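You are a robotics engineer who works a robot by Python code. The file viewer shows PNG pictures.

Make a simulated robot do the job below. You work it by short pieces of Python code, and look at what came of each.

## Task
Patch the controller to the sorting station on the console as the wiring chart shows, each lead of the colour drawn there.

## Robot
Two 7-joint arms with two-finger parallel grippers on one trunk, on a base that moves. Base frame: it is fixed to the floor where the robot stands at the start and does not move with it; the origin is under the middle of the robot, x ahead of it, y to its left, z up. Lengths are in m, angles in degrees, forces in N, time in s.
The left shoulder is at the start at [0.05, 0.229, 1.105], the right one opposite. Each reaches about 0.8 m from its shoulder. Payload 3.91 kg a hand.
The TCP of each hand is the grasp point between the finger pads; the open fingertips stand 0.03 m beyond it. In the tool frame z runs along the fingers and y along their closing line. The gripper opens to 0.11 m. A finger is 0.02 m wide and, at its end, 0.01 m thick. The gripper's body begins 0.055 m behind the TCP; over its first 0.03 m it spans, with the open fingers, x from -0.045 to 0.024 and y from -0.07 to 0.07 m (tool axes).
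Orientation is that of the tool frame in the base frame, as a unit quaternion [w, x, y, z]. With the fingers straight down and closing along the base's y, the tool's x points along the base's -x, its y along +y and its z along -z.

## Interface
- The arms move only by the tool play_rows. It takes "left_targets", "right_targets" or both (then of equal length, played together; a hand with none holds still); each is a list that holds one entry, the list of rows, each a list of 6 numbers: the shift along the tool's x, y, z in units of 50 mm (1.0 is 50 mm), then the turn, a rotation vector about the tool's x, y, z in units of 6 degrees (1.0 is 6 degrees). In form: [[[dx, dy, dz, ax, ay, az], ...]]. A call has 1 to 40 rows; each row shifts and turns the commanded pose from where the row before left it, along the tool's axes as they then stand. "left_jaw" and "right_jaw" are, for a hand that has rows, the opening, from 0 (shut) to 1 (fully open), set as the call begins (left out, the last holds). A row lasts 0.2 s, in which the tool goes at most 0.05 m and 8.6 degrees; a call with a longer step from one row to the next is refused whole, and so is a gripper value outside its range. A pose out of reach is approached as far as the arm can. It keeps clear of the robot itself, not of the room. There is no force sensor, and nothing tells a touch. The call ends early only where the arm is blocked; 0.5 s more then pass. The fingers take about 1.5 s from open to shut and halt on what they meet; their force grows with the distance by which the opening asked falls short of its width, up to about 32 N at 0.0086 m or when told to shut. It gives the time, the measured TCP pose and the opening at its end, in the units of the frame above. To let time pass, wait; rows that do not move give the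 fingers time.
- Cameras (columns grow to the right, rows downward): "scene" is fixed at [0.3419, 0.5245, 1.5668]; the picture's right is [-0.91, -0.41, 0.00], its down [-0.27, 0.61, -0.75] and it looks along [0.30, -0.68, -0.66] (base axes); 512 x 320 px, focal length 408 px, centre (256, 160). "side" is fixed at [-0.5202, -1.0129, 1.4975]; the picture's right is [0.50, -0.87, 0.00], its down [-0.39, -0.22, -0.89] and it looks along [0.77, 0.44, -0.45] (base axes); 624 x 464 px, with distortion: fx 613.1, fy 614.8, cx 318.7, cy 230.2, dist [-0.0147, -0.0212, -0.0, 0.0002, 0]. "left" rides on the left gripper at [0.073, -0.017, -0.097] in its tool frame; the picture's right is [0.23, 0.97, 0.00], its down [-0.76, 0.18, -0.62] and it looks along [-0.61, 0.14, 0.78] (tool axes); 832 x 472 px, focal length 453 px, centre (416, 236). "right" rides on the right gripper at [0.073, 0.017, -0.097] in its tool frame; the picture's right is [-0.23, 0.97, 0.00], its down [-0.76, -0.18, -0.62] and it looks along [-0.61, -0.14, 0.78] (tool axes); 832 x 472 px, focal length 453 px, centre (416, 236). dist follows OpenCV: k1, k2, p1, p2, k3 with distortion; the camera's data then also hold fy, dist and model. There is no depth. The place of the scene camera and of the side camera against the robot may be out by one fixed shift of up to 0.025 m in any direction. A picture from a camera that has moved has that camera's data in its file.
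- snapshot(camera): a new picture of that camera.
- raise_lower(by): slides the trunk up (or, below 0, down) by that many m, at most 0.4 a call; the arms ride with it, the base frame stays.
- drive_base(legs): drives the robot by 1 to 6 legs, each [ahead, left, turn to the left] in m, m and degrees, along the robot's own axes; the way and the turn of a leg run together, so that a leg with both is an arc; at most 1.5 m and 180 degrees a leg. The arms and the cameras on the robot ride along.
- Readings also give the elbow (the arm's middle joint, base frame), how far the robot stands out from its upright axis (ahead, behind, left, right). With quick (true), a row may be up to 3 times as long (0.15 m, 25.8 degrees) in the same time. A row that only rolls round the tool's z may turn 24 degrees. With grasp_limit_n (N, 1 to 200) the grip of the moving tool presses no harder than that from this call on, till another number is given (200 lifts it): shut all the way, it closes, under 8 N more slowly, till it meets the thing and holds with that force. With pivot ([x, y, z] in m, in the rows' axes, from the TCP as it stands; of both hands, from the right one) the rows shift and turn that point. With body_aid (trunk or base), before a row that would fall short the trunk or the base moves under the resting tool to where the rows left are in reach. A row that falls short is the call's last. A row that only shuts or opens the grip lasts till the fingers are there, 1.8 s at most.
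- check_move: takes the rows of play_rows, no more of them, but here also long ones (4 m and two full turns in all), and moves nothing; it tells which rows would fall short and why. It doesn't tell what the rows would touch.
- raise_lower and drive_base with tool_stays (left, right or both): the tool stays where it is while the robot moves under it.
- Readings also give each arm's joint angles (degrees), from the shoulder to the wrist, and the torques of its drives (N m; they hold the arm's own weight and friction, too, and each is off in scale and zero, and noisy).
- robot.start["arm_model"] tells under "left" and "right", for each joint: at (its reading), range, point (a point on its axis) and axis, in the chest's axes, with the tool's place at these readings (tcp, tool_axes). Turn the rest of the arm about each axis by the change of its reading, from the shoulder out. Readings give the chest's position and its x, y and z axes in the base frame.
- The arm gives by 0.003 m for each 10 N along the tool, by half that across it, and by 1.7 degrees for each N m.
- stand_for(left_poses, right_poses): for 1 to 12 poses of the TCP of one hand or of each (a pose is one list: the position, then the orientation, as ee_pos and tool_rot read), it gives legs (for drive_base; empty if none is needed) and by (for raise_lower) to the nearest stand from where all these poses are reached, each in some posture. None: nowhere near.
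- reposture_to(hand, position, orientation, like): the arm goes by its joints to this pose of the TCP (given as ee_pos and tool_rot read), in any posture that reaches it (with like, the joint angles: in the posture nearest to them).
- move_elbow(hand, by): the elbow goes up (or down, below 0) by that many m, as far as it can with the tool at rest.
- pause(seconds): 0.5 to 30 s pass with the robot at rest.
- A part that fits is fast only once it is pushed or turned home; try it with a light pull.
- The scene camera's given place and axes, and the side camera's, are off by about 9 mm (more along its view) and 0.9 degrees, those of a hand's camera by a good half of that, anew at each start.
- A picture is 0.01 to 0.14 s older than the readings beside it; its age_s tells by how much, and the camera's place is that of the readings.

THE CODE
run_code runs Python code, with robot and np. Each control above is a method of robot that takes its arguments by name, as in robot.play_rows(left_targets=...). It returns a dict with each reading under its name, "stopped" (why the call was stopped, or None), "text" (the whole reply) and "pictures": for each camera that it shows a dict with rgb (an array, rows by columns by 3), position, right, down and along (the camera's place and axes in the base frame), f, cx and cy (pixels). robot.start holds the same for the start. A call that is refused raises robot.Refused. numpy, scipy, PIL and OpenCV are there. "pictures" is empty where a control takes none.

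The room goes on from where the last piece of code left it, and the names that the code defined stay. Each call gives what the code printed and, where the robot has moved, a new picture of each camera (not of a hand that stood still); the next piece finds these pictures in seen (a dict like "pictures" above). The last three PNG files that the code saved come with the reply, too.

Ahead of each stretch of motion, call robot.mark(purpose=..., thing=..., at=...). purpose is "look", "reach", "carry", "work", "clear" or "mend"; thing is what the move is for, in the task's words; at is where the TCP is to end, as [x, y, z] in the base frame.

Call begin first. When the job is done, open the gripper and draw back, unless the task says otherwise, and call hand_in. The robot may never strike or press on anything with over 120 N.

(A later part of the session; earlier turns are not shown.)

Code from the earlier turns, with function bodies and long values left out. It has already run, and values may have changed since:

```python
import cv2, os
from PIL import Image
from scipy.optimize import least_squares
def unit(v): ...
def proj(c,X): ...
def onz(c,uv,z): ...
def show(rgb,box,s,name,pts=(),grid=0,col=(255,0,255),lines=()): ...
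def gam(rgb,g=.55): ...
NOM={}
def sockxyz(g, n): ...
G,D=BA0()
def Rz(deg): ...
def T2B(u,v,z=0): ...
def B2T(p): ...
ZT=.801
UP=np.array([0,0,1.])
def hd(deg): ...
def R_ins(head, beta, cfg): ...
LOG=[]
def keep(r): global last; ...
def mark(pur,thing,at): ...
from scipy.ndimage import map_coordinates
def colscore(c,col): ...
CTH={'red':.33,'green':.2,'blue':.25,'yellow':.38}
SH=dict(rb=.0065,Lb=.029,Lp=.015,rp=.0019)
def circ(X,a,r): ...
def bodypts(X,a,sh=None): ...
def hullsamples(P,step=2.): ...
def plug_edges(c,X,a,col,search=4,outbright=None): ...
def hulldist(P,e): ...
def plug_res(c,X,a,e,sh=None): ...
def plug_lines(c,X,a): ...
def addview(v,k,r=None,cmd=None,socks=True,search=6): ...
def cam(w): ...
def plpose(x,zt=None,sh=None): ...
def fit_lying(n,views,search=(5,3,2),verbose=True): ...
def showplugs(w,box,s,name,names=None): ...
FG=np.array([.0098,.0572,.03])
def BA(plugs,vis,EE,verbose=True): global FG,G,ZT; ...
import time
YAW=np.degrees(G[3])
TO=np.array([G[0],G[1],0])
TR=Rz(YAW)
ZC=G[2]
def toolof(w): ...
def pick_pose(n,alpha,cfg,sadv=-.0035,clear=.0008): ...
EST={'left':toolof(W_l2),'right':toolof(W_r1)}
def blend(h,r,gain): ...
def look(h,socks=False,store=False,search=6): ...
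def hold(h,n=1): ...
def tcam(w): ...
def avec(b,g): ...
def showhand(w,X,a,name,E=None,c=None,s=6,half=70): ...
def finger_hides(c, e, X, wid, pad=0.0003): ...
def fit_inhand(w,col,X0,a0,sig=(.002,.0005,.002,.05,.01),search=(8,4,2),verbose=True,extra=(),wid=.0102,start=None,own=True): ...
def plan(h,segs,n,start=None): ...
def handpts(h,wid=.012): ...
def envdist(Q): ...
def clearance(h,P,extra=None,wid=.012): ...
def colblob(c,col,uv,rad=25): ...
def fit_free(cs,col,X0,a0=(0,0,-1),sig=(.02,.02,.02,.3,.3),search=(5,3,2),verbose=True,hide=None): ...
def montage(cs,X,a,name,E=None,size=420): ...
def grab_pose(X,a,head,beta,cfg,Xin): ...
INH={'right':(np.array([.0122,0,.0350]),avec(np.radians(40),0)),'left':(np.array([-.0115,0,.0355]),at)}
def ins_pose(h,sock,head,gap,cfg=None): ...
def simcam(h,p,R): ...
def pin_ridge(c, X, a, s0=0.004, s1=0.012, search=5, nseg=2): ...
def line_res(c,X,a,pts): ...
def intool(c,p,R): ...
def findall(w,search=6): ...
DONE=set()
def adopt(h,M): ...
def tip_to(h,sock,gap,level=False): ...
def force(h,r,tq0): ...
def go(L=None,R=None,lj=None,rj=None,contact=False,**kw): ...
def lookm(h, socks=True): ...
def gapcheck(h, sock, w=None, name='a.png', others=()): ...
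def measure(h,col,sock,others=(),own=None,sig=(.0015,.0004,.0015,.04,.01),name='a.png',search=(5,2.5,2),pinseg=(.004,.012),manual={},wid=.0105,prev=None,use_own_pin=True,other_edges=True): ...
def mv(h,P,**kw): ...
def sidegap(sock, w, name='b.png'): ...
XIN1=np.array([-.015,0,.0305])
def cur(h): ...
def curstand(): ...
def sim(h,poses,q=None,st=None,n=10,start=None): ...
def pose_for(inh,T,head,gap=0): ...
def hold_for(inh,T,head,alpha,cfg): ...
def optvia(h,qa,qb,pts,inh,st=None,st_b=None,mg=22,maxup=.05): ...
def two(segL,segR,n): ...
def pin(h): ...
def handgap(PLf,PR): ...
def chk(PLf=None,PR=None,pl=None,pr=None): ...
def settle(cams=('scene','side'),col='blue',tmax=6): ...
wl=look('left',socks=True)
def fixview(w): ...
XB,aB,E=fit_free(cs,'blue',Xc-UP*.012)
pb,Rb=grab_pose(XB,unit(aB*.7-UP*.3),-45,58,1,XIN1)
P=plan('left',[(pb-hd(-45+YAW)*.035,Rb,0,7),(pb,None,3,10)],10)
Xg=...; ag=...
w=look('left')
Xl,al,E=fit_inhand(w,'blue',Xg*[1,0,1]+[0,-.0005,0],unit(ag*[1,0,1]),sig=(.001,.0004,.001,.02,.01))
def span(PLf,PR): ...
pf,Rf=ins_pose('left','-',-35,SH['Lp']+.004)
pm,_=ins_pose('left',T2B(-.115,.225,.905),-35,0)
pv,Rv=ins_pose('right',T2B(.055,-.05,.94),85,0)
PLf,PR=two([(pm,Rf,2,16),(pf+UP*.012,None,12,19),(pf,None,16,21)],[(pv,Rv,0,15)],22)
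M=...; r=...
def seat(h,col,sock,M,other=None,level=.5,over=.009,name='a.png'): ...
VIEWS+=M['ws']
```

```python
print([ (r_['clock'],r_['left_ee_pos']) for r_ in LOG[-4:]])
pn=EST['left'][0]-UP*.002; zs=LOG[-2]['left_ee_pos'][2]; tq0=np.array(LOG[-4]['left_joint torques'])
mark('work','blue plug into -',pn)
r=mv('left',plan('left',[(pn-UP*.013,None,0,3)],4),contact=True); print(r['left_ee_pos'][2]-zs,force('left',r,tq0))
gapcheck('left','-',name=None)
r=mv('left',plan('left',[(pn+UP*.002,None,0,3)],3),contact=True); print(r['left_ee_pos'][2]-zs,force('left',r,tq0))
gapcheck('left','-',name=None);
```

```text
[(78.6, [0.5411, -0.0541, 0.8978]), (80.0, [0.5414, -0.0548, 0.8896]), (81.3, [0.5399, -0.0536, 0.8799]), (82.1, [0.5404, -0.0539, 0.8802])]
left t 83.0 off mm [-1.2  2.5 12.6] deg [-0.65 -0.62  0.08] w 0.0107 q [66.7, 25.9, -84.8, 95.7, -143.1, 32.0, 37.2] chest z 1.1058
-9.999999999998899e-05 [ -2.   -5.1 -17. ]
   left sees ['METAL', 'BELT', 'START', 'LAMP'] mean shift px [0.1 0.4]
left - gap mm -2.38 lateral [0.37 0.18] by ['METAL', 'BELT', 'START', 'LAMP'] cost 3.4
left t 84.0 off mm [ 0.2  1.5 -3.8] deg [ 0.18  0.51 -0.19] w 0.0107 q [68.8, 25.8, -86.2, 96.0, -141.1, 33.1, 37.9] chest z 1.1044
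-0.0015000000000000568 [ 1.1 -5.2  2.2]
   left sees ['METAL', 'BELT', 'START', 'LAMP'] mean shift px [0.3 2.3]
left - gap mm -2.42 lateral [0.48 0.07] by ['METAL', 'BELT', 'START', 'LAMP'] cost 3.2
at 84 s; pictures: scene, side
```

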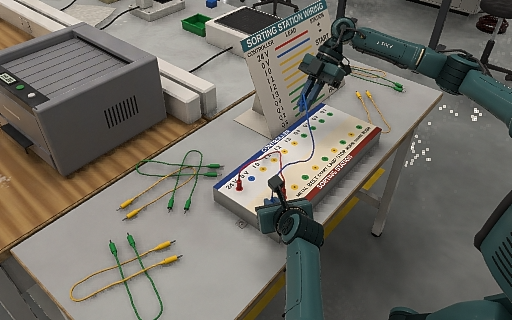

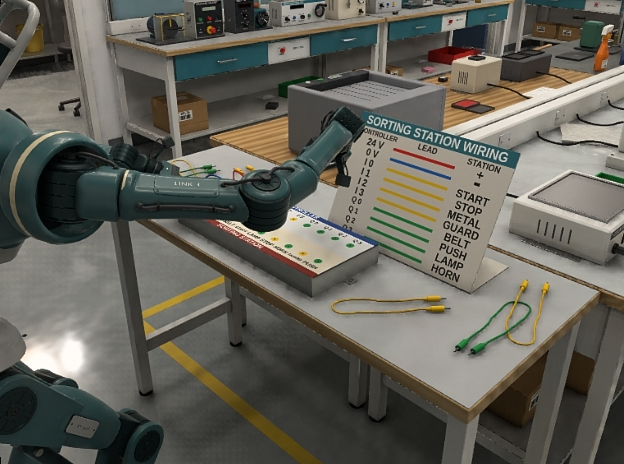

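```python
def recal():
    global ZT,ZC,YAW,TO,TR
    sh=dict(SH); old={k:D[k].copy() for k in D}; BA({}, {}, {}, verbose=False); SH.update(sh); ZC=G[2]; ZT=ZC-.0498
    YAW=np.degrees(G[3]); TO=np.array([G[0],G[1],0]); TR=Rz(YAW)
    print('G',G,'FG',FG)
    for k in D: print(k,(D[k]*1e3).round(1),'change',((D[k]-old[k])*1e3).round(1))
    for w in VIEWS:
        if w['k'] in NOM: print(' ',w['k'],len(w['socks']),(w['d']*1e3).round(1),'rms',np.sqrt(np.mean([(proj(cam(w),sockxyz(G,n))-s[0])**2 for n,s in w['socks'].items()])).round(2) if w['socks'] else '')
t=time.time(); recal(); print(time.time()-t)
```

```text
G [ 0.5435 -0.2801  0.8501 -0.2732  0.046   0.0998 -0.    ] FG [0.0096 0.0563 0.03  ]
scene [ 6.4  8.7 -4.9  1.6  7.2 -9.9] change [ 1.5  1.2  1.4  0.6 -1.3 -0.5]
side [-3.1 13.8 -9.5 -1.9  5.3 -4.1] change [ 0.5 -1.5  1.2 -1.  -0.7 -0.7]
left [  4.    3.6   3.1   8.7 -12.4  -3. ] change [ 0.2 -0.   0.8  1.1 -1.2 -0.7]
right [ 3.2  1.7  6.4  1.3 10.9 -7.8] change [-0.1 -0.3  0.6 -1.   0.5 -1. ]
  left 3 [-0.2  0.1 -0.4 -0.  -0.8  0.1] rms 0.05
  right 16 [ 0.4 -0.4 -0.2  0.7  0.3 -0.6] rms 0.04
  right 8 [ 0.3 -0.3  0.1  0.4  0.9  0.5] rms 0.06
  left 0 [-0. -0. -0.  0. -0. -0.] rms 
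  left 12 [ 0.1  0.1 -0.   1.1  0.4 -1.2] rms 0.07
  right 1 [-0.8 -0.2 -0.1  0.1 -0.4 -0.1] rms 0.0
  left 7 [ 0.   0.2 -0.3 -1.3  1.5  3.8] rms 0.07
  right 6 [ 1.1  0.2  1.  -1.6  0.3  1.7] rms 0.14
  left 6 [-0.3 -0.   0.1  0.7 -1.2 -1.3] rms 0.25
  left 5 [ 0.4 -0.3  0.9  0.2 -0.9 -1.5] rms 0.13
  right 7 [-0.7  0.7 -0.8  0.5 -0.2 -1.6] rms 0.16
13.902154922485352
at 84 s; pictures: none, as the robot has not moved
```

```python
pl,Rl=EST['left']; fl=unit(Rl[:,2]*[1,1,0]); pwl,Rwl=ins_pose('left',T2B(-.075,.27,.935),-35,0)
c=simcam('left',pwl,Rwl); print(proj(c,sockxyz(G,'0V')))
pk,Rk=ins_pose('right','0V',80,SH['Lp']+.004); du=TR[:,0]; dv=TR[:,1]
PLf,PR=two([(pl-UP*.002,None,0,2),(pl-fl*.05+UP*.012,None,2,8),(pwl,Rwl,6,14)],[(pk+du*.04-dv*.005+UP*.045,Rk,2,14),(pk+du*.04-dv*.005+UP*.008,None,10,16),(pk+UP*.008,None,14,20),(pk,None,18,21)],22)
if chk(PLf,PR,None,pin('right')):
    mark('carry','blue lead to 0 V',pk); r=go(L=PLf,R=PR,lj=.026)
    M=measure('right','blue','0V',['left'])
```

```text
[437.0733  44.8843]
left 22 rows {('finger', 'console'): (6.2, 2)}
right 22 rows {('pin', 'console'): (4.0, 21)}
hands apart 0.105
every row is in reach
left t 88.6 off mm [-0.   2.  -1.7] deg [-0.31  0.4  -0.11] w 0.0256 q [78.1, 39.7, -84.7, 107.5, -125.1, 33.6, 30.6] chest z 1.1072
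right t 88.6 off mm [ 0.9 -1.2  0.5] deg [0.07 0.12 0.01] w 0.0105 q [72.4, 35.5, -69.3, 67.3, -82.3, 62.5, 138.8] chest z 1.1072
   right sees ['0V'] mean shift px [ 1.1 -0.3]
   left sees ['0V', 'I0', 'I1', 'METAL', 'START', 'LAMP', 'STOP', 'HORN', 'GUARD'] mean shift px [-1.7 -1.9]
right 0V tip-socket (u,v,z) mm [ 0.6  -0.99  4.86] sd [0.15 0.28 0.17] tilt(T) deg [0.2 0.8]
   in hand [ 4.42  0.53 37.27] [38.5 -0.1] tool off [ 0.2 -0.6  0.4] edges [33, 21] pins [[(156, 0.92, 0.05), (145, 0.93, -0.04)], [(81, 1.03, 0.1), (83, 1.02, -0.21)]]
at 89 s; pictures: scene, right, left, side, a.png
```

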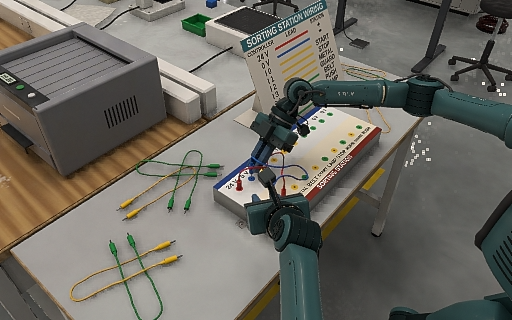

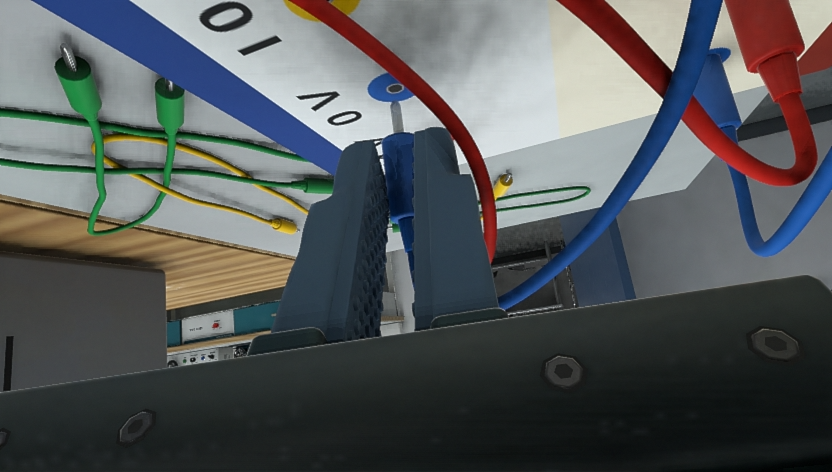

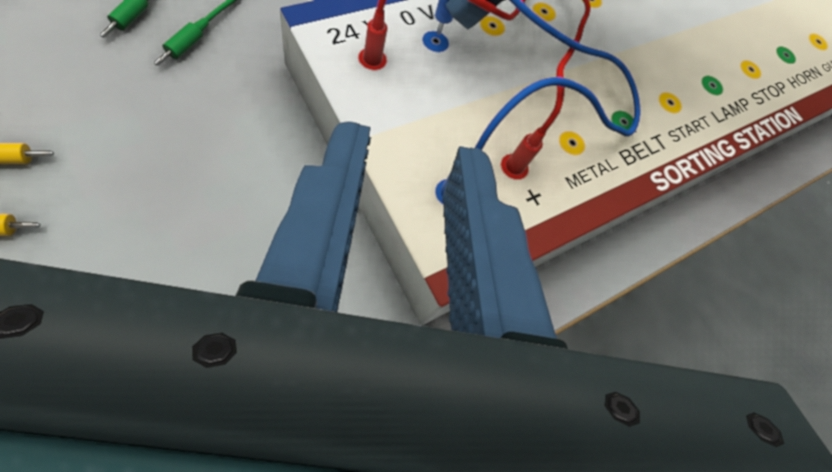

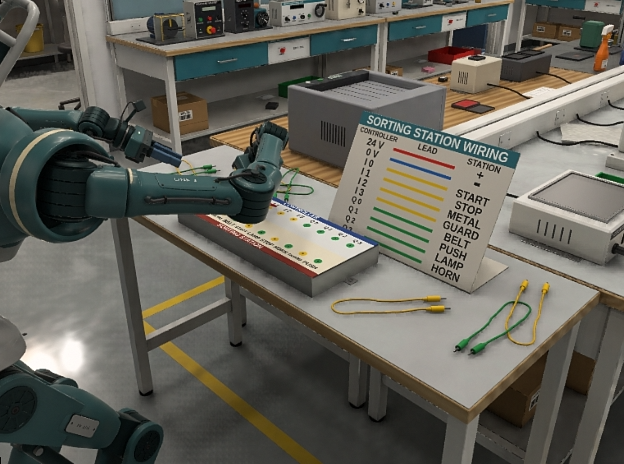

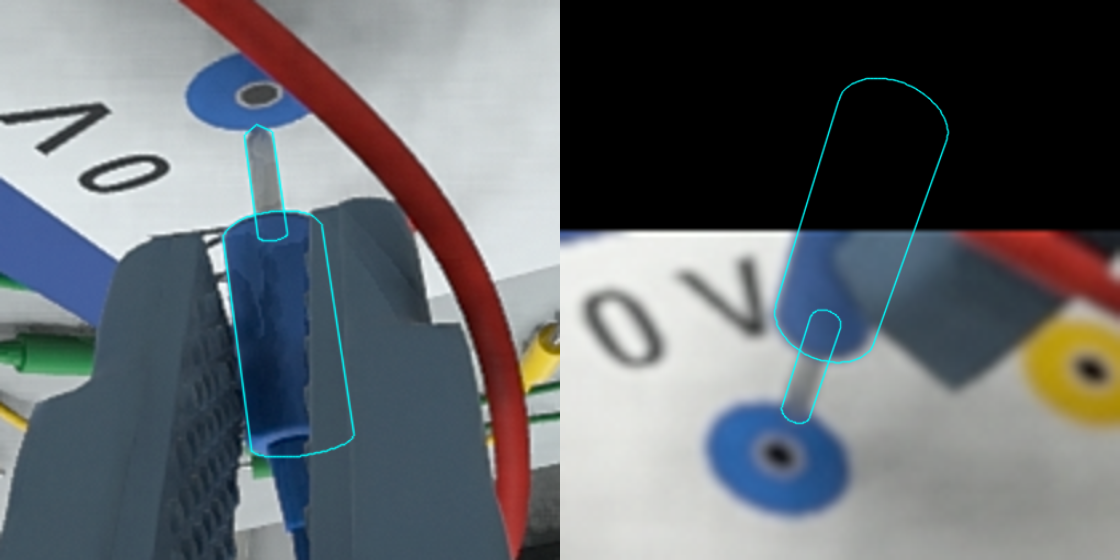

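```python
def seat(h,col,sock,M,other=None,level=.5,over=.012,name='a.png'):
    adopt(h,M); z0=last[h+'_ee_pos'][2]; tq0=np.array(last[h+'_joint torques']); pz0=EST[h][0][2]
    p1,R1=tip_to(h,sock,0.,level=level); pn=p1-UP*SH['Lp']
    mark('work','%s plug into %s'%(col,sock),pn)
    P=plan(h,[(p1+UP*.002,R1,0,2.5),(p1-UP*.005,None,1.5,5)],5); r=mv(h,P,contact=True)
    lag=(pz0-P[-1][0][2])-(z0-r[h+'_ee_pos'][2]); F=force(h,r,tq0); print(' in the mouth: lag mm',round(lag*1e3,1),'force',F)
    if lag>.003 and F[2]<-4.5 or r['stopped']: print('NOT IN'); return False
    P=plan(h,[(pn-UP*over,None,0,5.5)],6); r=mv(h,P,contact=True); F=force(h,r,tq0); zs=r[h+'_ee_pos'][2]
    left=(pz0-pn[2])-(z0-zs); print(' pressed: left to go mm',round(left*1e3,1),'force',F)
    g,_=gapcheck(h,sock,name=None)
    if min(g,left)>.0015 or left>.003: print('NOT HOME'); gapcheck(h,sock,name=name); return False
    mark('work','light pull on the %s plug in %s'%(col,sock),pn+UP*.002)
    P=plan(h,[(pn+UP*.002,None,0,3)],3); r=mv(h,P,contact=True); rise=r[h+'_ee_pos'][2]-zs
    print(' pulled: rise mm',round(rise*1e3,1),'force',force(h,r,tq0))
    g2,_=gapcheck(h,sock,name='g.png'); im=np.array(Image.open('g.png').resize((1000,500))); os.remove('g.png')
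    if other: im=np.vstack([im,sidegap(sock,look(other,socks=True),name=None)])
    Image.fromarray(im).resize((700,im.shape[0]*7//10)).save(name)
    if min(rise,g2-g)<.0008: DONE.add(sock); return True
    print('CAME LOOSE?'); return False
VIEWS+=M['ws']
print(seat('right','blue','0V',M,'left'))
```

```text
right t 89.8 off mm [-0.1  0.3  1.9] deg [-0.24  0.18  0.02] w 0.0105 q [72.1, 34.8, -69.8, 66.5, -82.8, 62.3, 138.6] chest z 1.1073
 in the mouth: lag mm 1.9 force [ 0.3  0.3 -0.4]
right t 91.1 off mm [-0.3 -0.7 12.3] deg [ 0.93 -0.8   0.04] w 0.0105 q [70.2, 35.1, -69.3, 66.4, -82.4, 60.1, 137.0] chest z 1.1066
 pressed: left to go mm 0.3 force [  2.3   2.  -18.9]
   right sees ['I0'] mean shift px [-3.7 -2.7]
right 0V gap mm 0.17 lateral [-0.03 -0.03] by ['I0'] cost 0.5
right t 91.9 off mm [ 0.1  0.5 -1.9] deg [ 0.04 -0.2  -0.1 ] w 0.0105 q [70.8, 35.0, -69.8, 66.7, -83.0, 60.8, 138.2] chest z 1.1065
 pulled: rise mm -0.2 force [-3.4  0.3  2.1]
   right sees [] mean shift px 
right 0V gap mm -0.42 lateral [ 0.02 -0.04] by [] cost 0.1
   left sees ['I1', 'METAL', 'START', 'LAMP', 'STOP', 'HORN', 'GUARD'] mean shift px [-1.8 -1.8]
True
at 92 s; pictures: scene, right, side, a.png
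```

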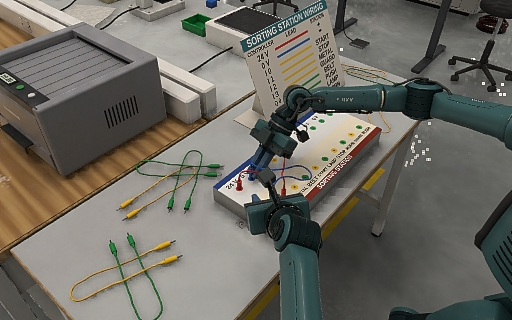

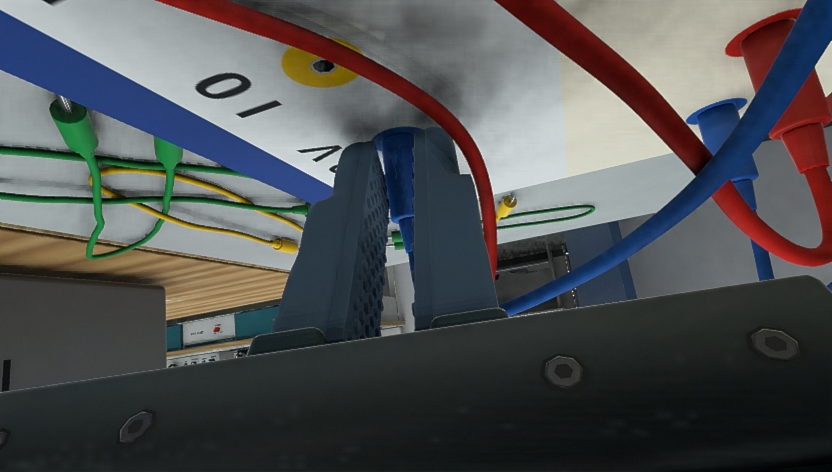

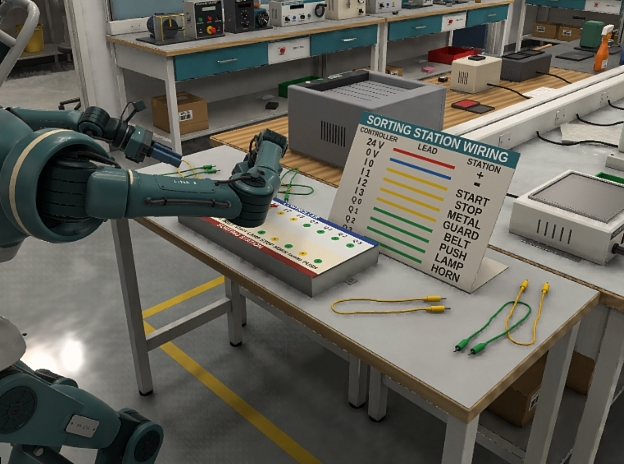

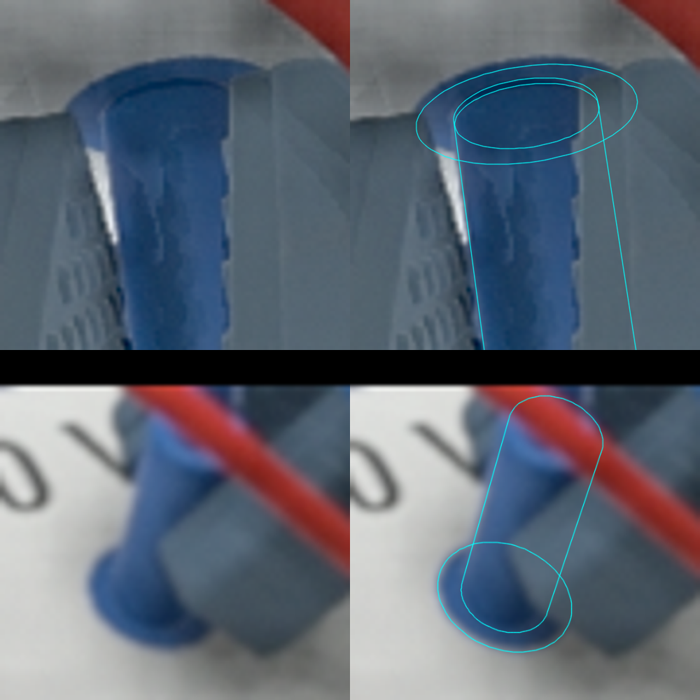

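```python
pr,Rr=EST['right']; pv,Rv=ins_pose('right',T2B(.035,-.03,.955),82,0)
P=plan('right',[(pr-UP*.002,None,0,2),(pr-Rr[:,2]*.07+UP*.01,None,2,9),(pv,Rv,6,15)],15)
if chk(None,P):
    mark('clear','blue plug in 0 V',pv); r=go(R=P,rj=.024)
    WS=[look('right',socks=True),look('left',socks=True),look('scene'),look('side')]; CS=[fixview(w) for w in WS]
    Image.fromarray(np.hstack([show(gam(CS[2]['rgb'],.7),(220,120,340,220),6,None,grid=10),show(gam(CS[3]['rgb'],.7),(180,150,300,250),6,None,grid=10)])).save('b.png')
    Image.fromarray(CS[1]['rgb']).save('a.png')
```

```text
right 15 rows {('finger', 'console'): (2.1, 2)}
hands apart 0.104
every row is in reach
right t 95.4 off mm [-2.1 -0.9  0.9] deg [ 0.06  0.1  -0.03] w 0.0247 q [75.6, 58.7, -61.7, 73.4, -70.7, 80.2, 126.2] chest z 1.1068
   right sees ['I0', 'I1', 'METAL'] mean shift px [-0.6 -0.1]
   left sees ['I0', 'I1', 'METAL', 'START', 'LAMP', 'STOP', 'HORN', 'GUARD'] mean shift px [-1.8 -1.8]
at 95 s; pictures: scene, right, side, b.png, a.png
```

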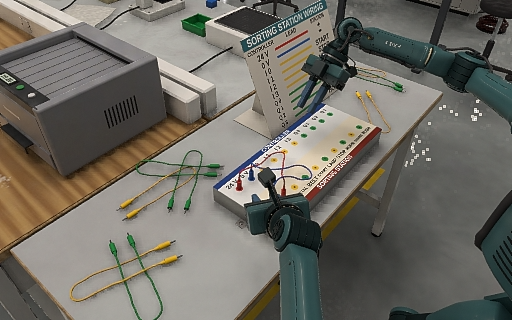

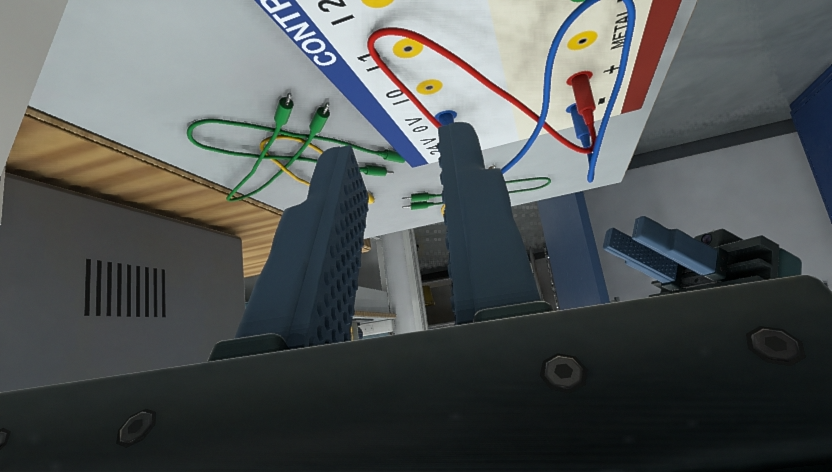

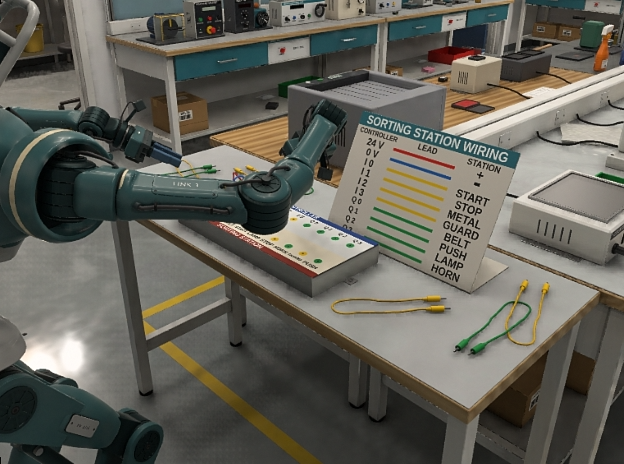

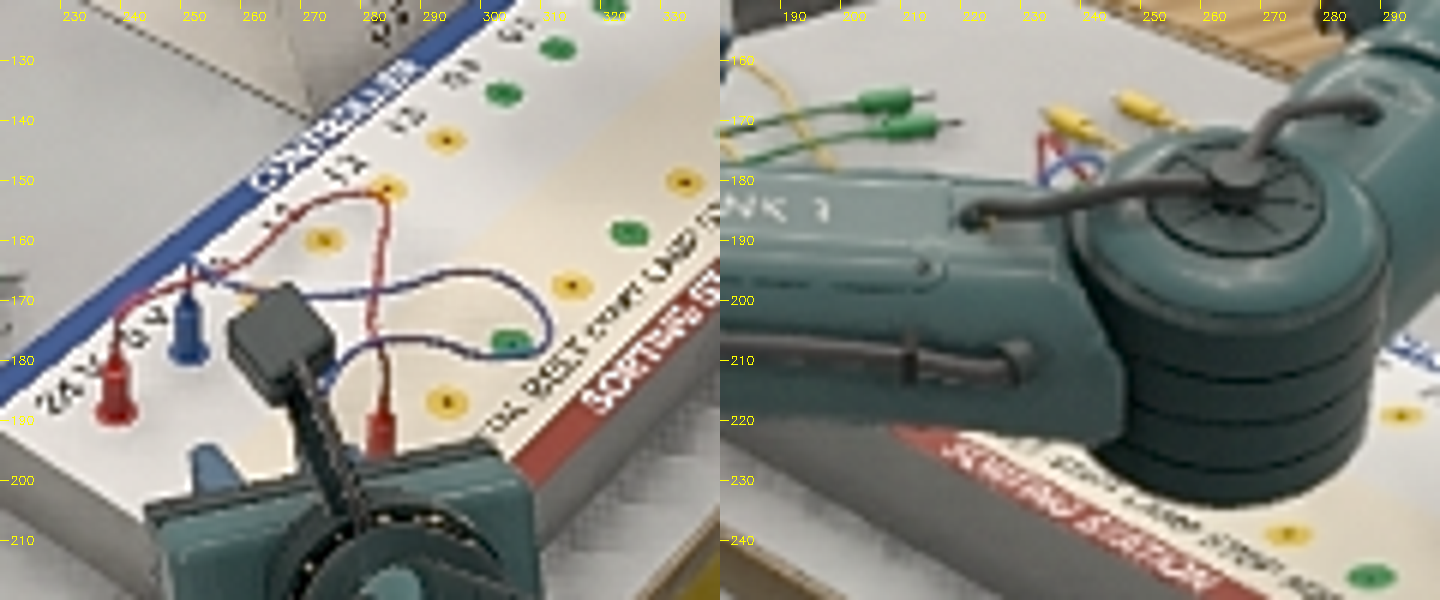

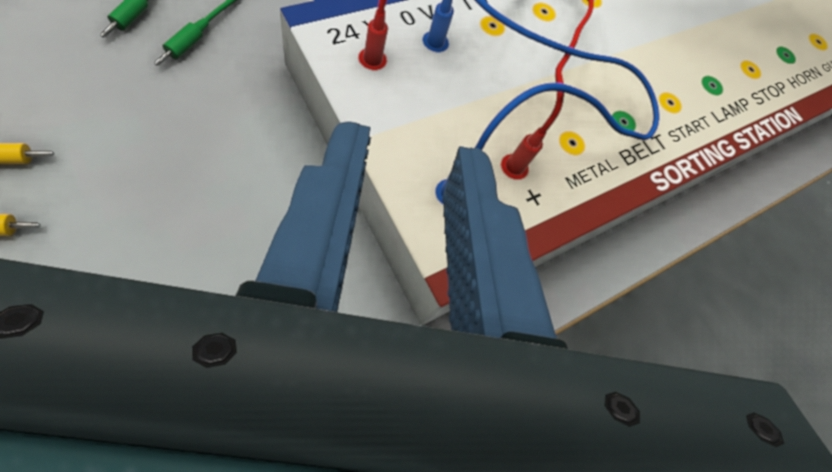

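```python
from scipy.interpolate import splprep, splev
def cabmask(c,col):
    rgb=c['rgb']; sc=colscore(rgb,col); thin=c['f']<420 or c['f']>600
    m=(sc>(CTH[col]*(.45 if thin else .9))).astype(np.uint8)
    dt=cv2.distanceTransform(1-m,cv2.DIST_L2,5)-cv2.distanceTransform(m,cv2.DIST_L2,5)*.5
    return cv2.GaussianBlur(dt,(0,0),.8)
def resample(P,n):
    P=np.asarray(P); tck,u=splprep(P.T,s=0,k=min(3,len(P)-1)); Q=np.array(splev(np.linspace(0,1,400),tck)).T
    s=np.r_[0,np.cumsum(np.linalg.norm(np.diff(Q,axis=0),axis=1))]; t=np.linspace(0,s[-1],n); return np.stack([np.interp(t,s,Q[:,k]) for k in range(3)],1)
def trace(col,s0,s1,mid,cs,n=26,name='a.png',L=None):
    A=sockxyz(G,s0)+UP*.037; B=sockxyz(G,s1)+UP*.037
    P=resample([A,A+UP*.015]+list(mid)+[B+UP*.015,B],n); dts=[cabmask(c,col) for c in cs]
    def full(x): return np.vstack([A,x.reshape(-1,3),B])
    def f(x,sc):
        Q=full(x); Qm=np.vstack([Q[1:-1],(Q[1:]+Q[:-1])/2]); r=[]
        for c,dt in zip(cs,dts):
            uv=proj(c,Qm); H,W=dt.shape; ok=(uv[:,0]>1)&(uv[:,0]<W-1)&(uv[:,1]>1)&(uv[:,1]<H-1)
            d=map_coordinates(dt,[uv[:,1]-.5,uv[:,0]-.5],order=1,mode='nearest')+1.5; d=np.maximum(d,0)*np.linalg.norm(Qm-c['t'],axis=1)/c['f']/sc
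            r.append(np.where(ok,np.sqrt(np.log1p(d*d)),.7))
        l=np.linalg.norm(np.diff(Q,axis=0),axis=1); r.append((l-l.mean())/.001)
        QQ=np.vstack([A-UP*l.mean(),Q,B-UP*l.mean()]); r.append(np.diff(QQ,2,axis=0).ravel()/.007); r.append(np.minimum(0,Q[:,2]-ZT)/.001)
        if L: r.append([(l.sum()-L)/.004])
        return np.concatenate(r)
    x=P[1:-1].ravel()
    for sc in(.008,.004,.002): x=least_squares(f,x,args=(sc,),x_scale=.002,max_nfev=25).x
    Q=full(x); print(col,'length',np.linalg.norm(np.diff(Q,axis=0),axis=1).sum().round(3))
    return Q
def showcab(cs,Qs,name='a.png'):
    ims=[]; allq=np.vstack(Qs)
    for c in cs:
        uv=proj(c,allq); H,W=c['rgb'].shape[:2]; lo=np.clip(uv.min(0)-15,0,[W-40,H-40]); hi=np.clip(uv.max(0)+15,lo+40,[W,H]); cen=(lo+hi)/2; half=(hi-lo).max()/2; s=max(1,int(round(260/half)))
        ims.append(cv2.resize(show(gam(c['rgb'],.8),(cen[0]-half,cen[1]-half,cen[0]+half,cen[1]+half),s,None,pts=uv,col=(0,255,255)),(480,480)))
    Image.fromarray(np.hstack(ims)).save(name)
def prT(Q): print(' '.join('%d:(%d,%d,%d)'%(i,*np.round((B2T(q)-[0,0,ZC])*1e3)) for i,q in enumerate(Q)))
sc=CS[2]; Z=lambda uv,h:onz(sc,uv,ZC+h)
Qr=trace('red','24V','+',[Z((245,169),.06),Z((260,163),.035),Z((272,154),.015),Z((284,153),.004),Z((283,165),.025),Z((282,175),.055)],CS[:3])
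Qb=trace('blue','0V','-',[Z((255,166),.065),Z((275,169),.05),Z((298,165),.02),Z((311,173),.005),Z((303,179),.015),Z((286,176),.06),Z((276,181),.07)],CS[:3])
prT(Qr);prT(Qb); showcab(CS[:3],[Qr,Qb])
```

```text
red length 0.364
blue length 0.376
0:(50,207,37) 1:(56,194,40) 2:(59,180,37) 3:(59,166,33) 4:(58,152,27) 5:(55,139,23) 6:(54,124,20) 7:(56,110,17) 8:(60,97,12) 9:(64,84,8) 10:(68,70,4) 11:(67,56,2) 12:(60,44,5) 13:(48,39,10) 14:(36,44,17) 15:(27,55,21) 16:(19,67,25) 17:(12,79,28) 18:(5,91,31) 19:(-3,102,36) 20:(-10,114,41) 21:(-18,126,44) 22:(-25,138,49) 23:(-34,148,54) 24:(-46,156,50) 25:(-50,161,37)
0:(50,161,37) 1:(39,161,48) 2:(25,161,53) 3:(11,157,54) 4:(0,147,52) 5:(-8,135,48) 6:(-14,122,45) 7:(-18,108,41) 8:(-21,94,36) 9:(-23,80,32) 10:(-29,67,27) 11:(-40,58,21) 12:(-54,57,15) 13:(-65,65,13) 14:(-70,79,16) 15:(-69,93,22) 16:(-66,106,30) 17:(-62,118,38) 18:(-56,129,46) 19:(-50,140,55) 20:(-45,153,62) 21:(-43,167,67) 22:(-42,181,69) 23:(-45,195,64) 24:(-49,203,52) 25:(-50,207,37)
at 95 s; pictures: a.png
```

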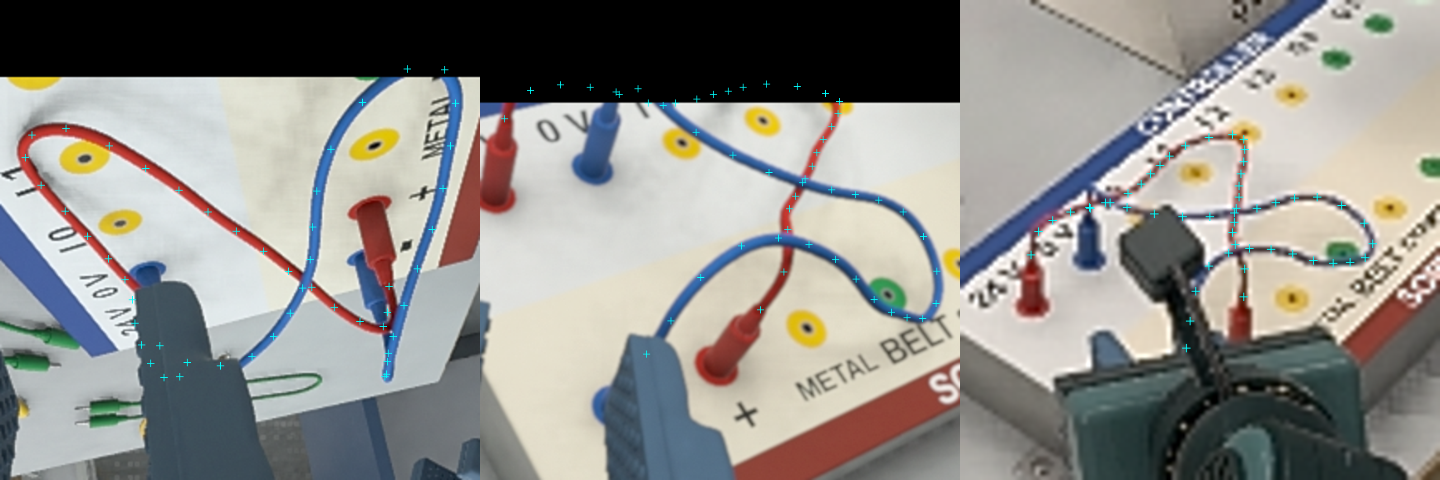

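```python
def tipat(u,v,h,R,cx=.01): return T2B(u,v,ZC+h)-R@np.array([cx,0,.03])
Rs=R_ins(88,33,2)
segR=[(tipat(-.008,.015,.02,Rs),Rs,0,6),(tipat(-.008,.015,.003,Rs),None,4,8),(tipat(-.008,.31,.003,Rs),None,7,23),(tipat(0,.31,.003,Rs),None,11,15),(tipat(0,.31,.05,Rs),None,12.5,19)]
pl,Rl=EST['left']; pwl=pl+TR@np.array([-.08,.16,.08])
PLf,PR=two([(pwl,Rl,0,12)],segR,23)
print([tuple(np.round((B2T(p+R@[.01,0,.03])-[0,0,ZC])*1e3).astype(int).tolist()) for p,R in PR[6:]])
if chk(PLf,PR):
    mark('work','lay the red and blue loops aside',PR[-1][0]); r=go(L=PLf,R=PR,rj=.034)
```

```text
[(-8, 15, 12), (-8, 15, 5), (-8, 20, 3), (-8, 27, 3), (-8, 38, 3), (-8, 54, 3), (-7, 75, 3), (-4, 101, 4), (-1, 131, 8), (0, 163, 17), (0, 194, 30), (0, 224, 41), (0, 250, 47), (0, 271, 50), (0, 287, 50), (0, 298, 50), (0, 305, 50), (0, 310, 50)]
left 23 rows {}
right 23 rows {('finger', 'console'): (3.0, 8)}
hands apart 0.13
every row is in reach
STOPPED stopped in row 20 (right hand): the arm was blocked; the commanded pose is now the measured one
left t 100.7 off mm [ 1.8 -3.7  0. ] deg [-0.13  0.18 -0.3 ] w 0.0256 q [87.2, 70.6, -81.1, 115.6, -78.8, 36.0, -10.0] chest z 1.1076
right t 100.7 off mm [ -24.6 -100.   -28.3] deg [-3.76  1.85 -0.66] w 0.0335 q [77.5, 26.6, -75.2, 68.3, -87.5, 70.3, 145.8] chest z 1.1076
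!! far off left
!! far off right
at 101 s; pictures: scene, right, left, side
```

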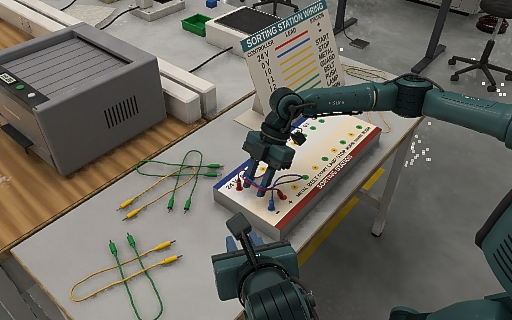

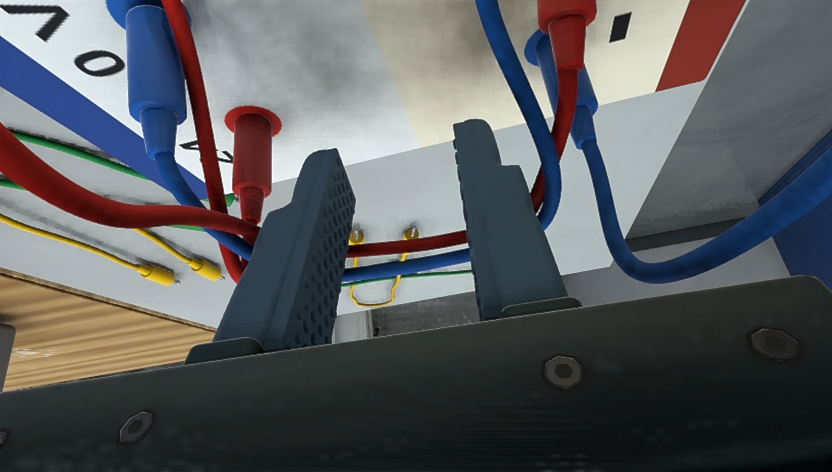

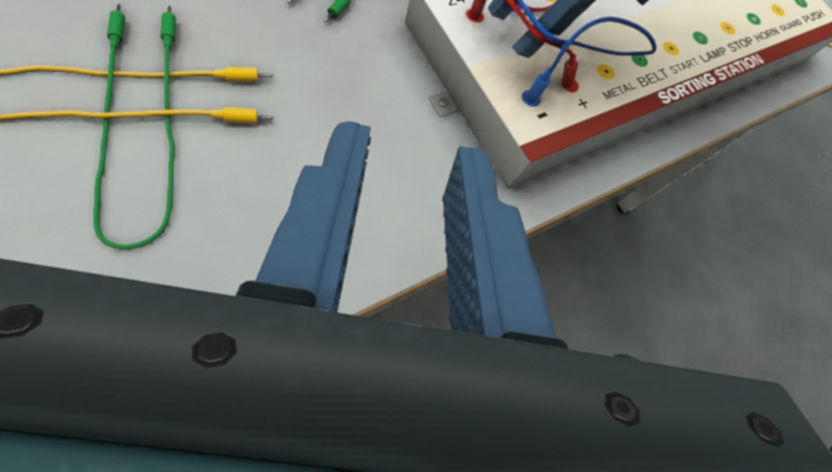

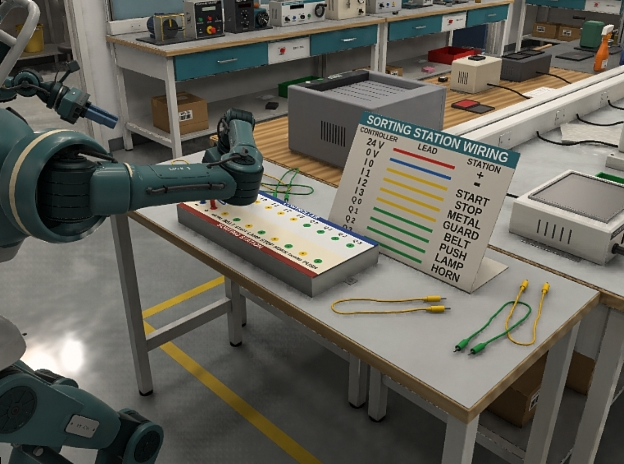

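```python
print(last['text'])
WS=[look('right',socks=True),look('left',socks=True),look('scene'),look('side')]; CS=[fixview(w) for w in WS]
show(gam(CS[2]['rgb'],.7),(215,120,335,220),9,'a.png',grid=10)
show(gam(CS[1]['rgb'],.8),(430,0,700,130),5,'b.png',lines=sum([plug_lines(CS[1],sockxyz(G,n),-UP)[:1] for n in DONE],[]),col=(0,255,255))
show(gam(CS[0]['rgb'],.7),(0,0,832,340),2,'c.png',lines=sum([plug_lines(CS[0],sockxyz(G,n),-UP)[:1] for n in DONE],[]),col=(0,255,255))
p,R=EST['right']; print(B2T(p+R@[.01,0,.03])-[0,0,ZC],B2T(CS[0]['t'])-[0,0,ZC])
```

```text
clock: 100.7
left_ee_pos: [0.5009, 0.1849, 1.0442]
left_tool_rot: [0.22, 0.781, -0.37, 0.453]
left_width: 0.0256
left_joint angles: [87.2, 70.6, -81.1, 115.6, -78.8, 36.0, -10.0]
left_joint torques: [10.54, -0.22, 4.5, 0.15, 0.14, -0.8, -0.21]
left_elbow: [0.1734, 0.5139, 1.1085]
right_ee_pos: [0.6002, -0.0891, 0.9024]
right_tool_rot: [0.199, -0.566, 0.786, 0.15]
right_width: 0.0335
right_joint angles: [77.5, 26.6, -75.2, 68.3, -87.5, 70.3, 145.8]
right_joint torques: [19.34, -4.99, 9.0, 4.04, 1.46, -2.91, 0.11]
right_elbow: [0.3277, -0.3498, 1.0528]
left joints allow a turn about the tool's z of: [160.0, -180.0]
right joints allow a turn about the tool's z of: [20.0, -310.0]
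trunk travel left (down, up): [-0.327, 0.176]
robot x, y, heading: [0.0007, -0.0055, -0.2]
stands out: [0.652, 0.295, 0.578, 0.421]
chest position: [-0.0006, -0.0025, 1.1076]
chest axes: [[1.0, -0.0032, 0.0001], [0.0032, 1.0, 0.0013], [-0.0001, -0.0013, 1.0]]
stopped in row 20 (right hand): the arm was blocked; the commanded pose is now the measured one
   right sees [] mean shift px 
   left sees ['METAL', 'BELT', 'START', 'LAMP', 'STOP', 'HORN', 'GUARD'] mean shift px [-1.5 -2.2]
[0.003  0.2049 0.0212] [-0.0201  0.0965  0.1016]
at 102 s; pictures: a.png, b.png, c.png
```

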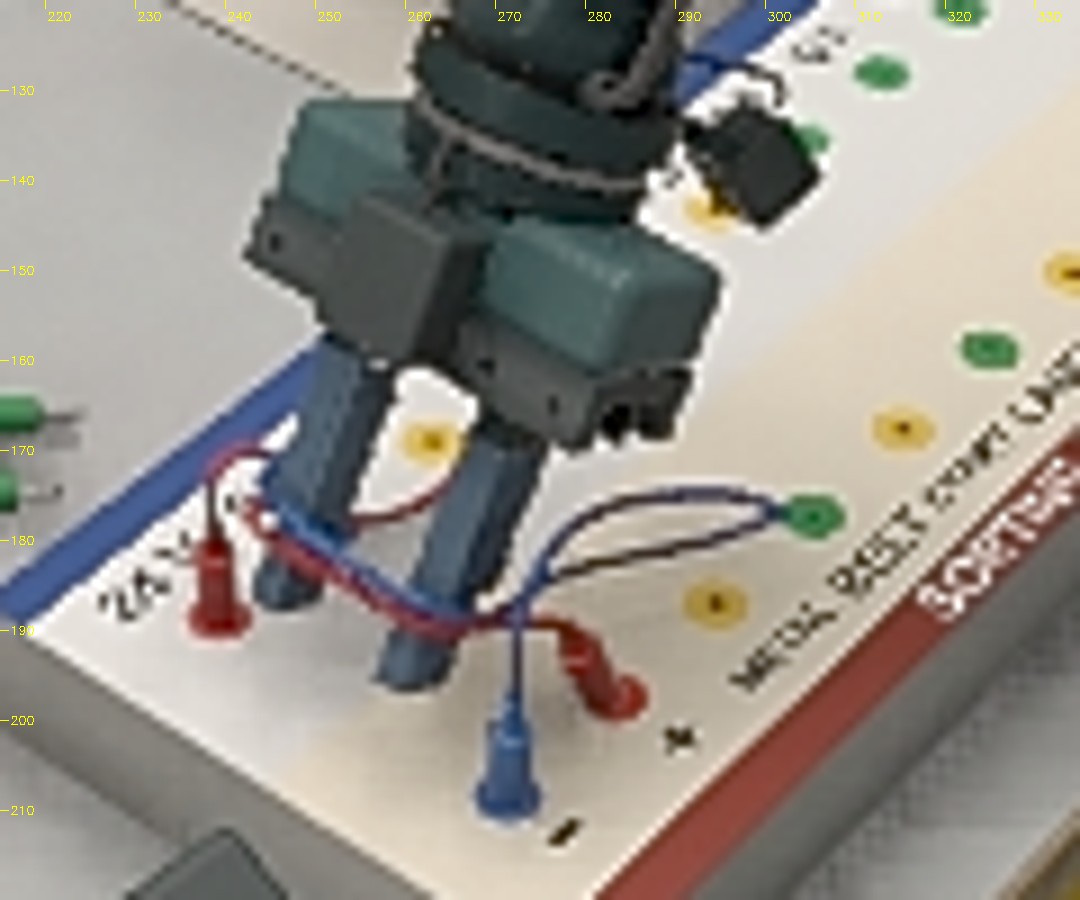

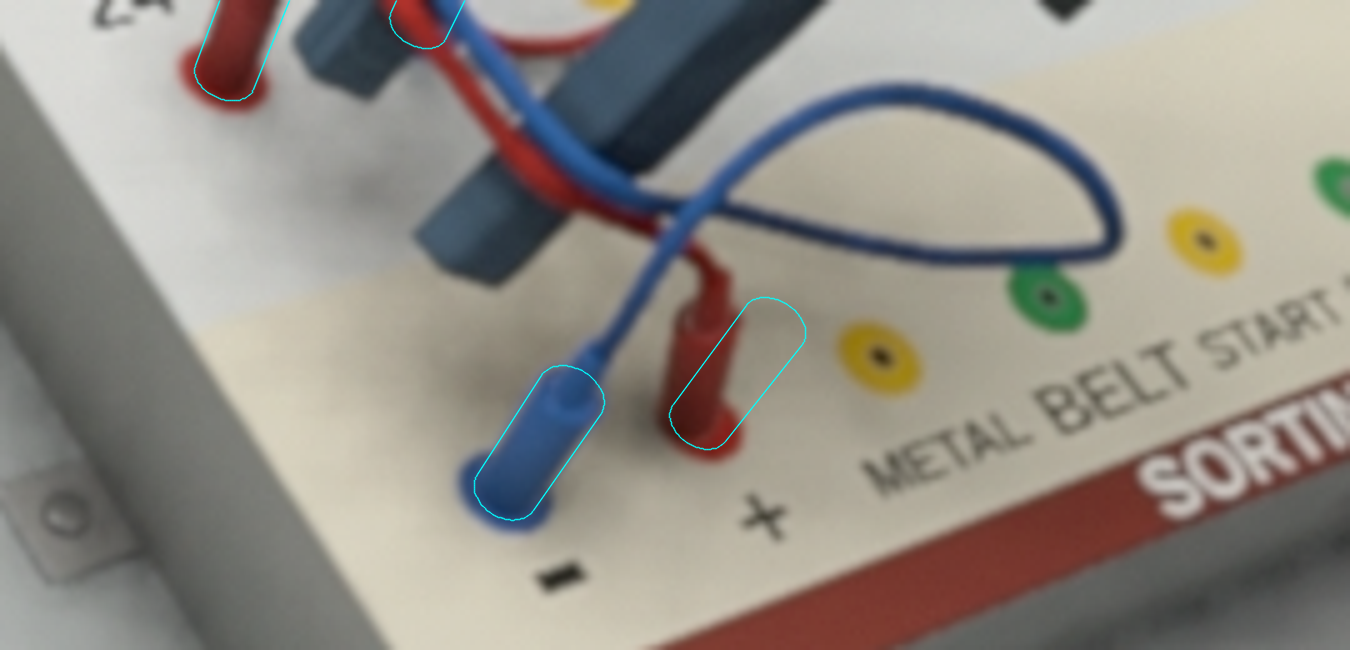

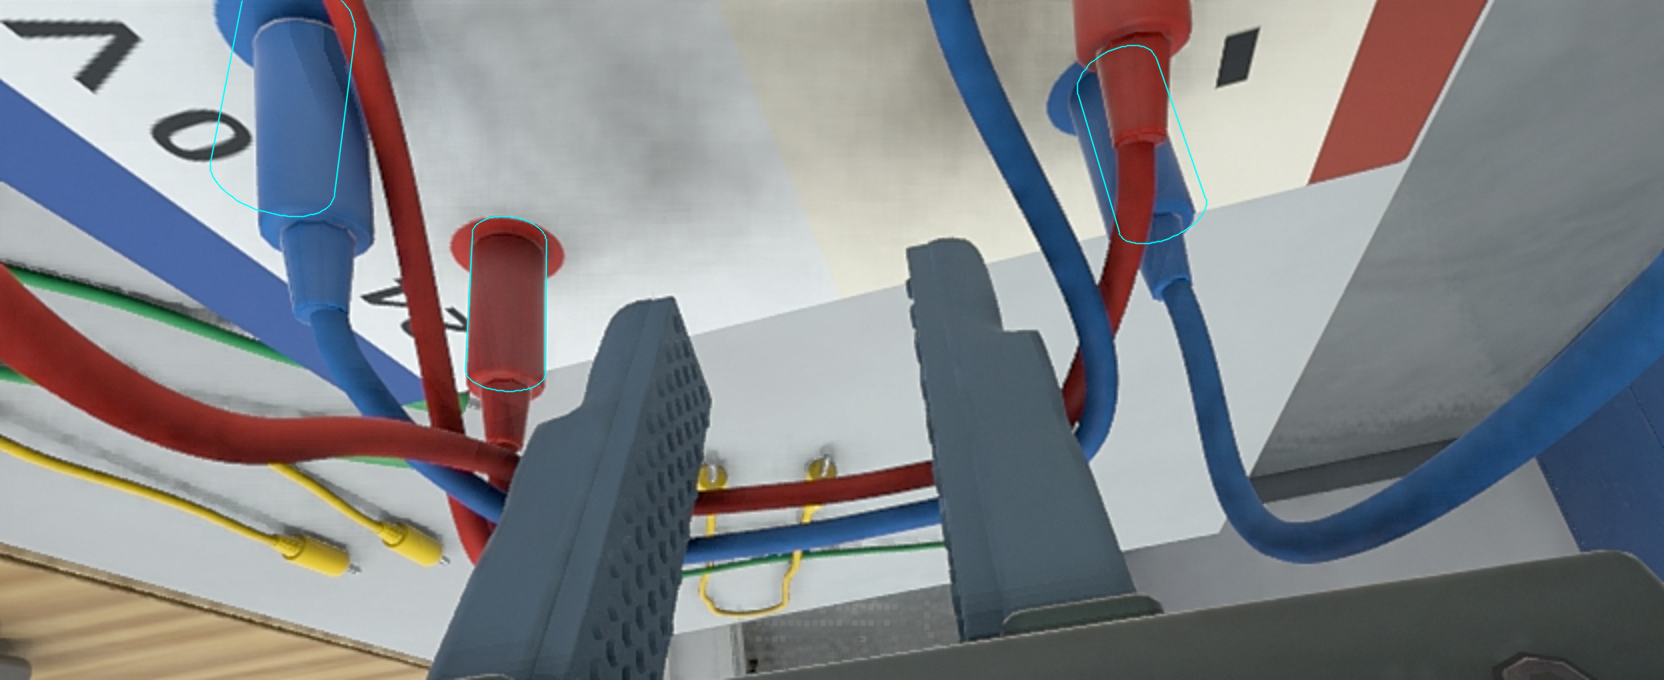

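```python
p,R=EST['right']
P=plan('right',[(p-TR[:,1]*.11,None,0,10),(p-TR[:,1]*.15+UP*.04,None,7,14)],14)
if chk(None,P):
    mark('mend','take the strain off the red and blue leads',P[-1][0]); r=go(R=P,rj=.016)
    WS=[look('right',socks=True),look('left',socks=True),look('scene'),look('side')]; CS=[fixview(w) for w in WS]
    show(gam(CS[2]['rgb'],.7),(215,120,335,220),8,'a.png',grid=10)
    show(gam(CS[1]['rgb'],.8),(430,0,700,130),5,'b.png',lines=sum([plug_lines(CS[1],sockxyz(G,n),-UP)[:1] for n in DONE],[]),col=(0,255,255))
    show(gam(CS[0]['rgb'],.7),(100,0,832,300),2,'c.png',lines=sum([plug_lines(CS[0],sockxyz(G,n),-UP)[:1] for n in DONE],[]),col=(0,255,255))
```

```text
right 14 rows {}
hands apart 0.214
every row is in reach
right t 104.9 off mm [1.  2.6 1. ] deg [ 0.51 -0.04 -0.16] w 0.0158 q [77.2, 48.2, -69.8, 80.2, -80.1, 77.5, 137.5] chest z 1.1086
   right sees ['I0', 'I1', 'METAL'] mean shift px [-3.2 -3.9]
   left sees ['METAL', 'BELT', 'START', 'LAMP', 'STOP', 'HORN', 'GUARD'] mean shift px [-1.4 -2.3]
at 105 s; pictures: scene, right, side, a.png, b.png, c.png
```

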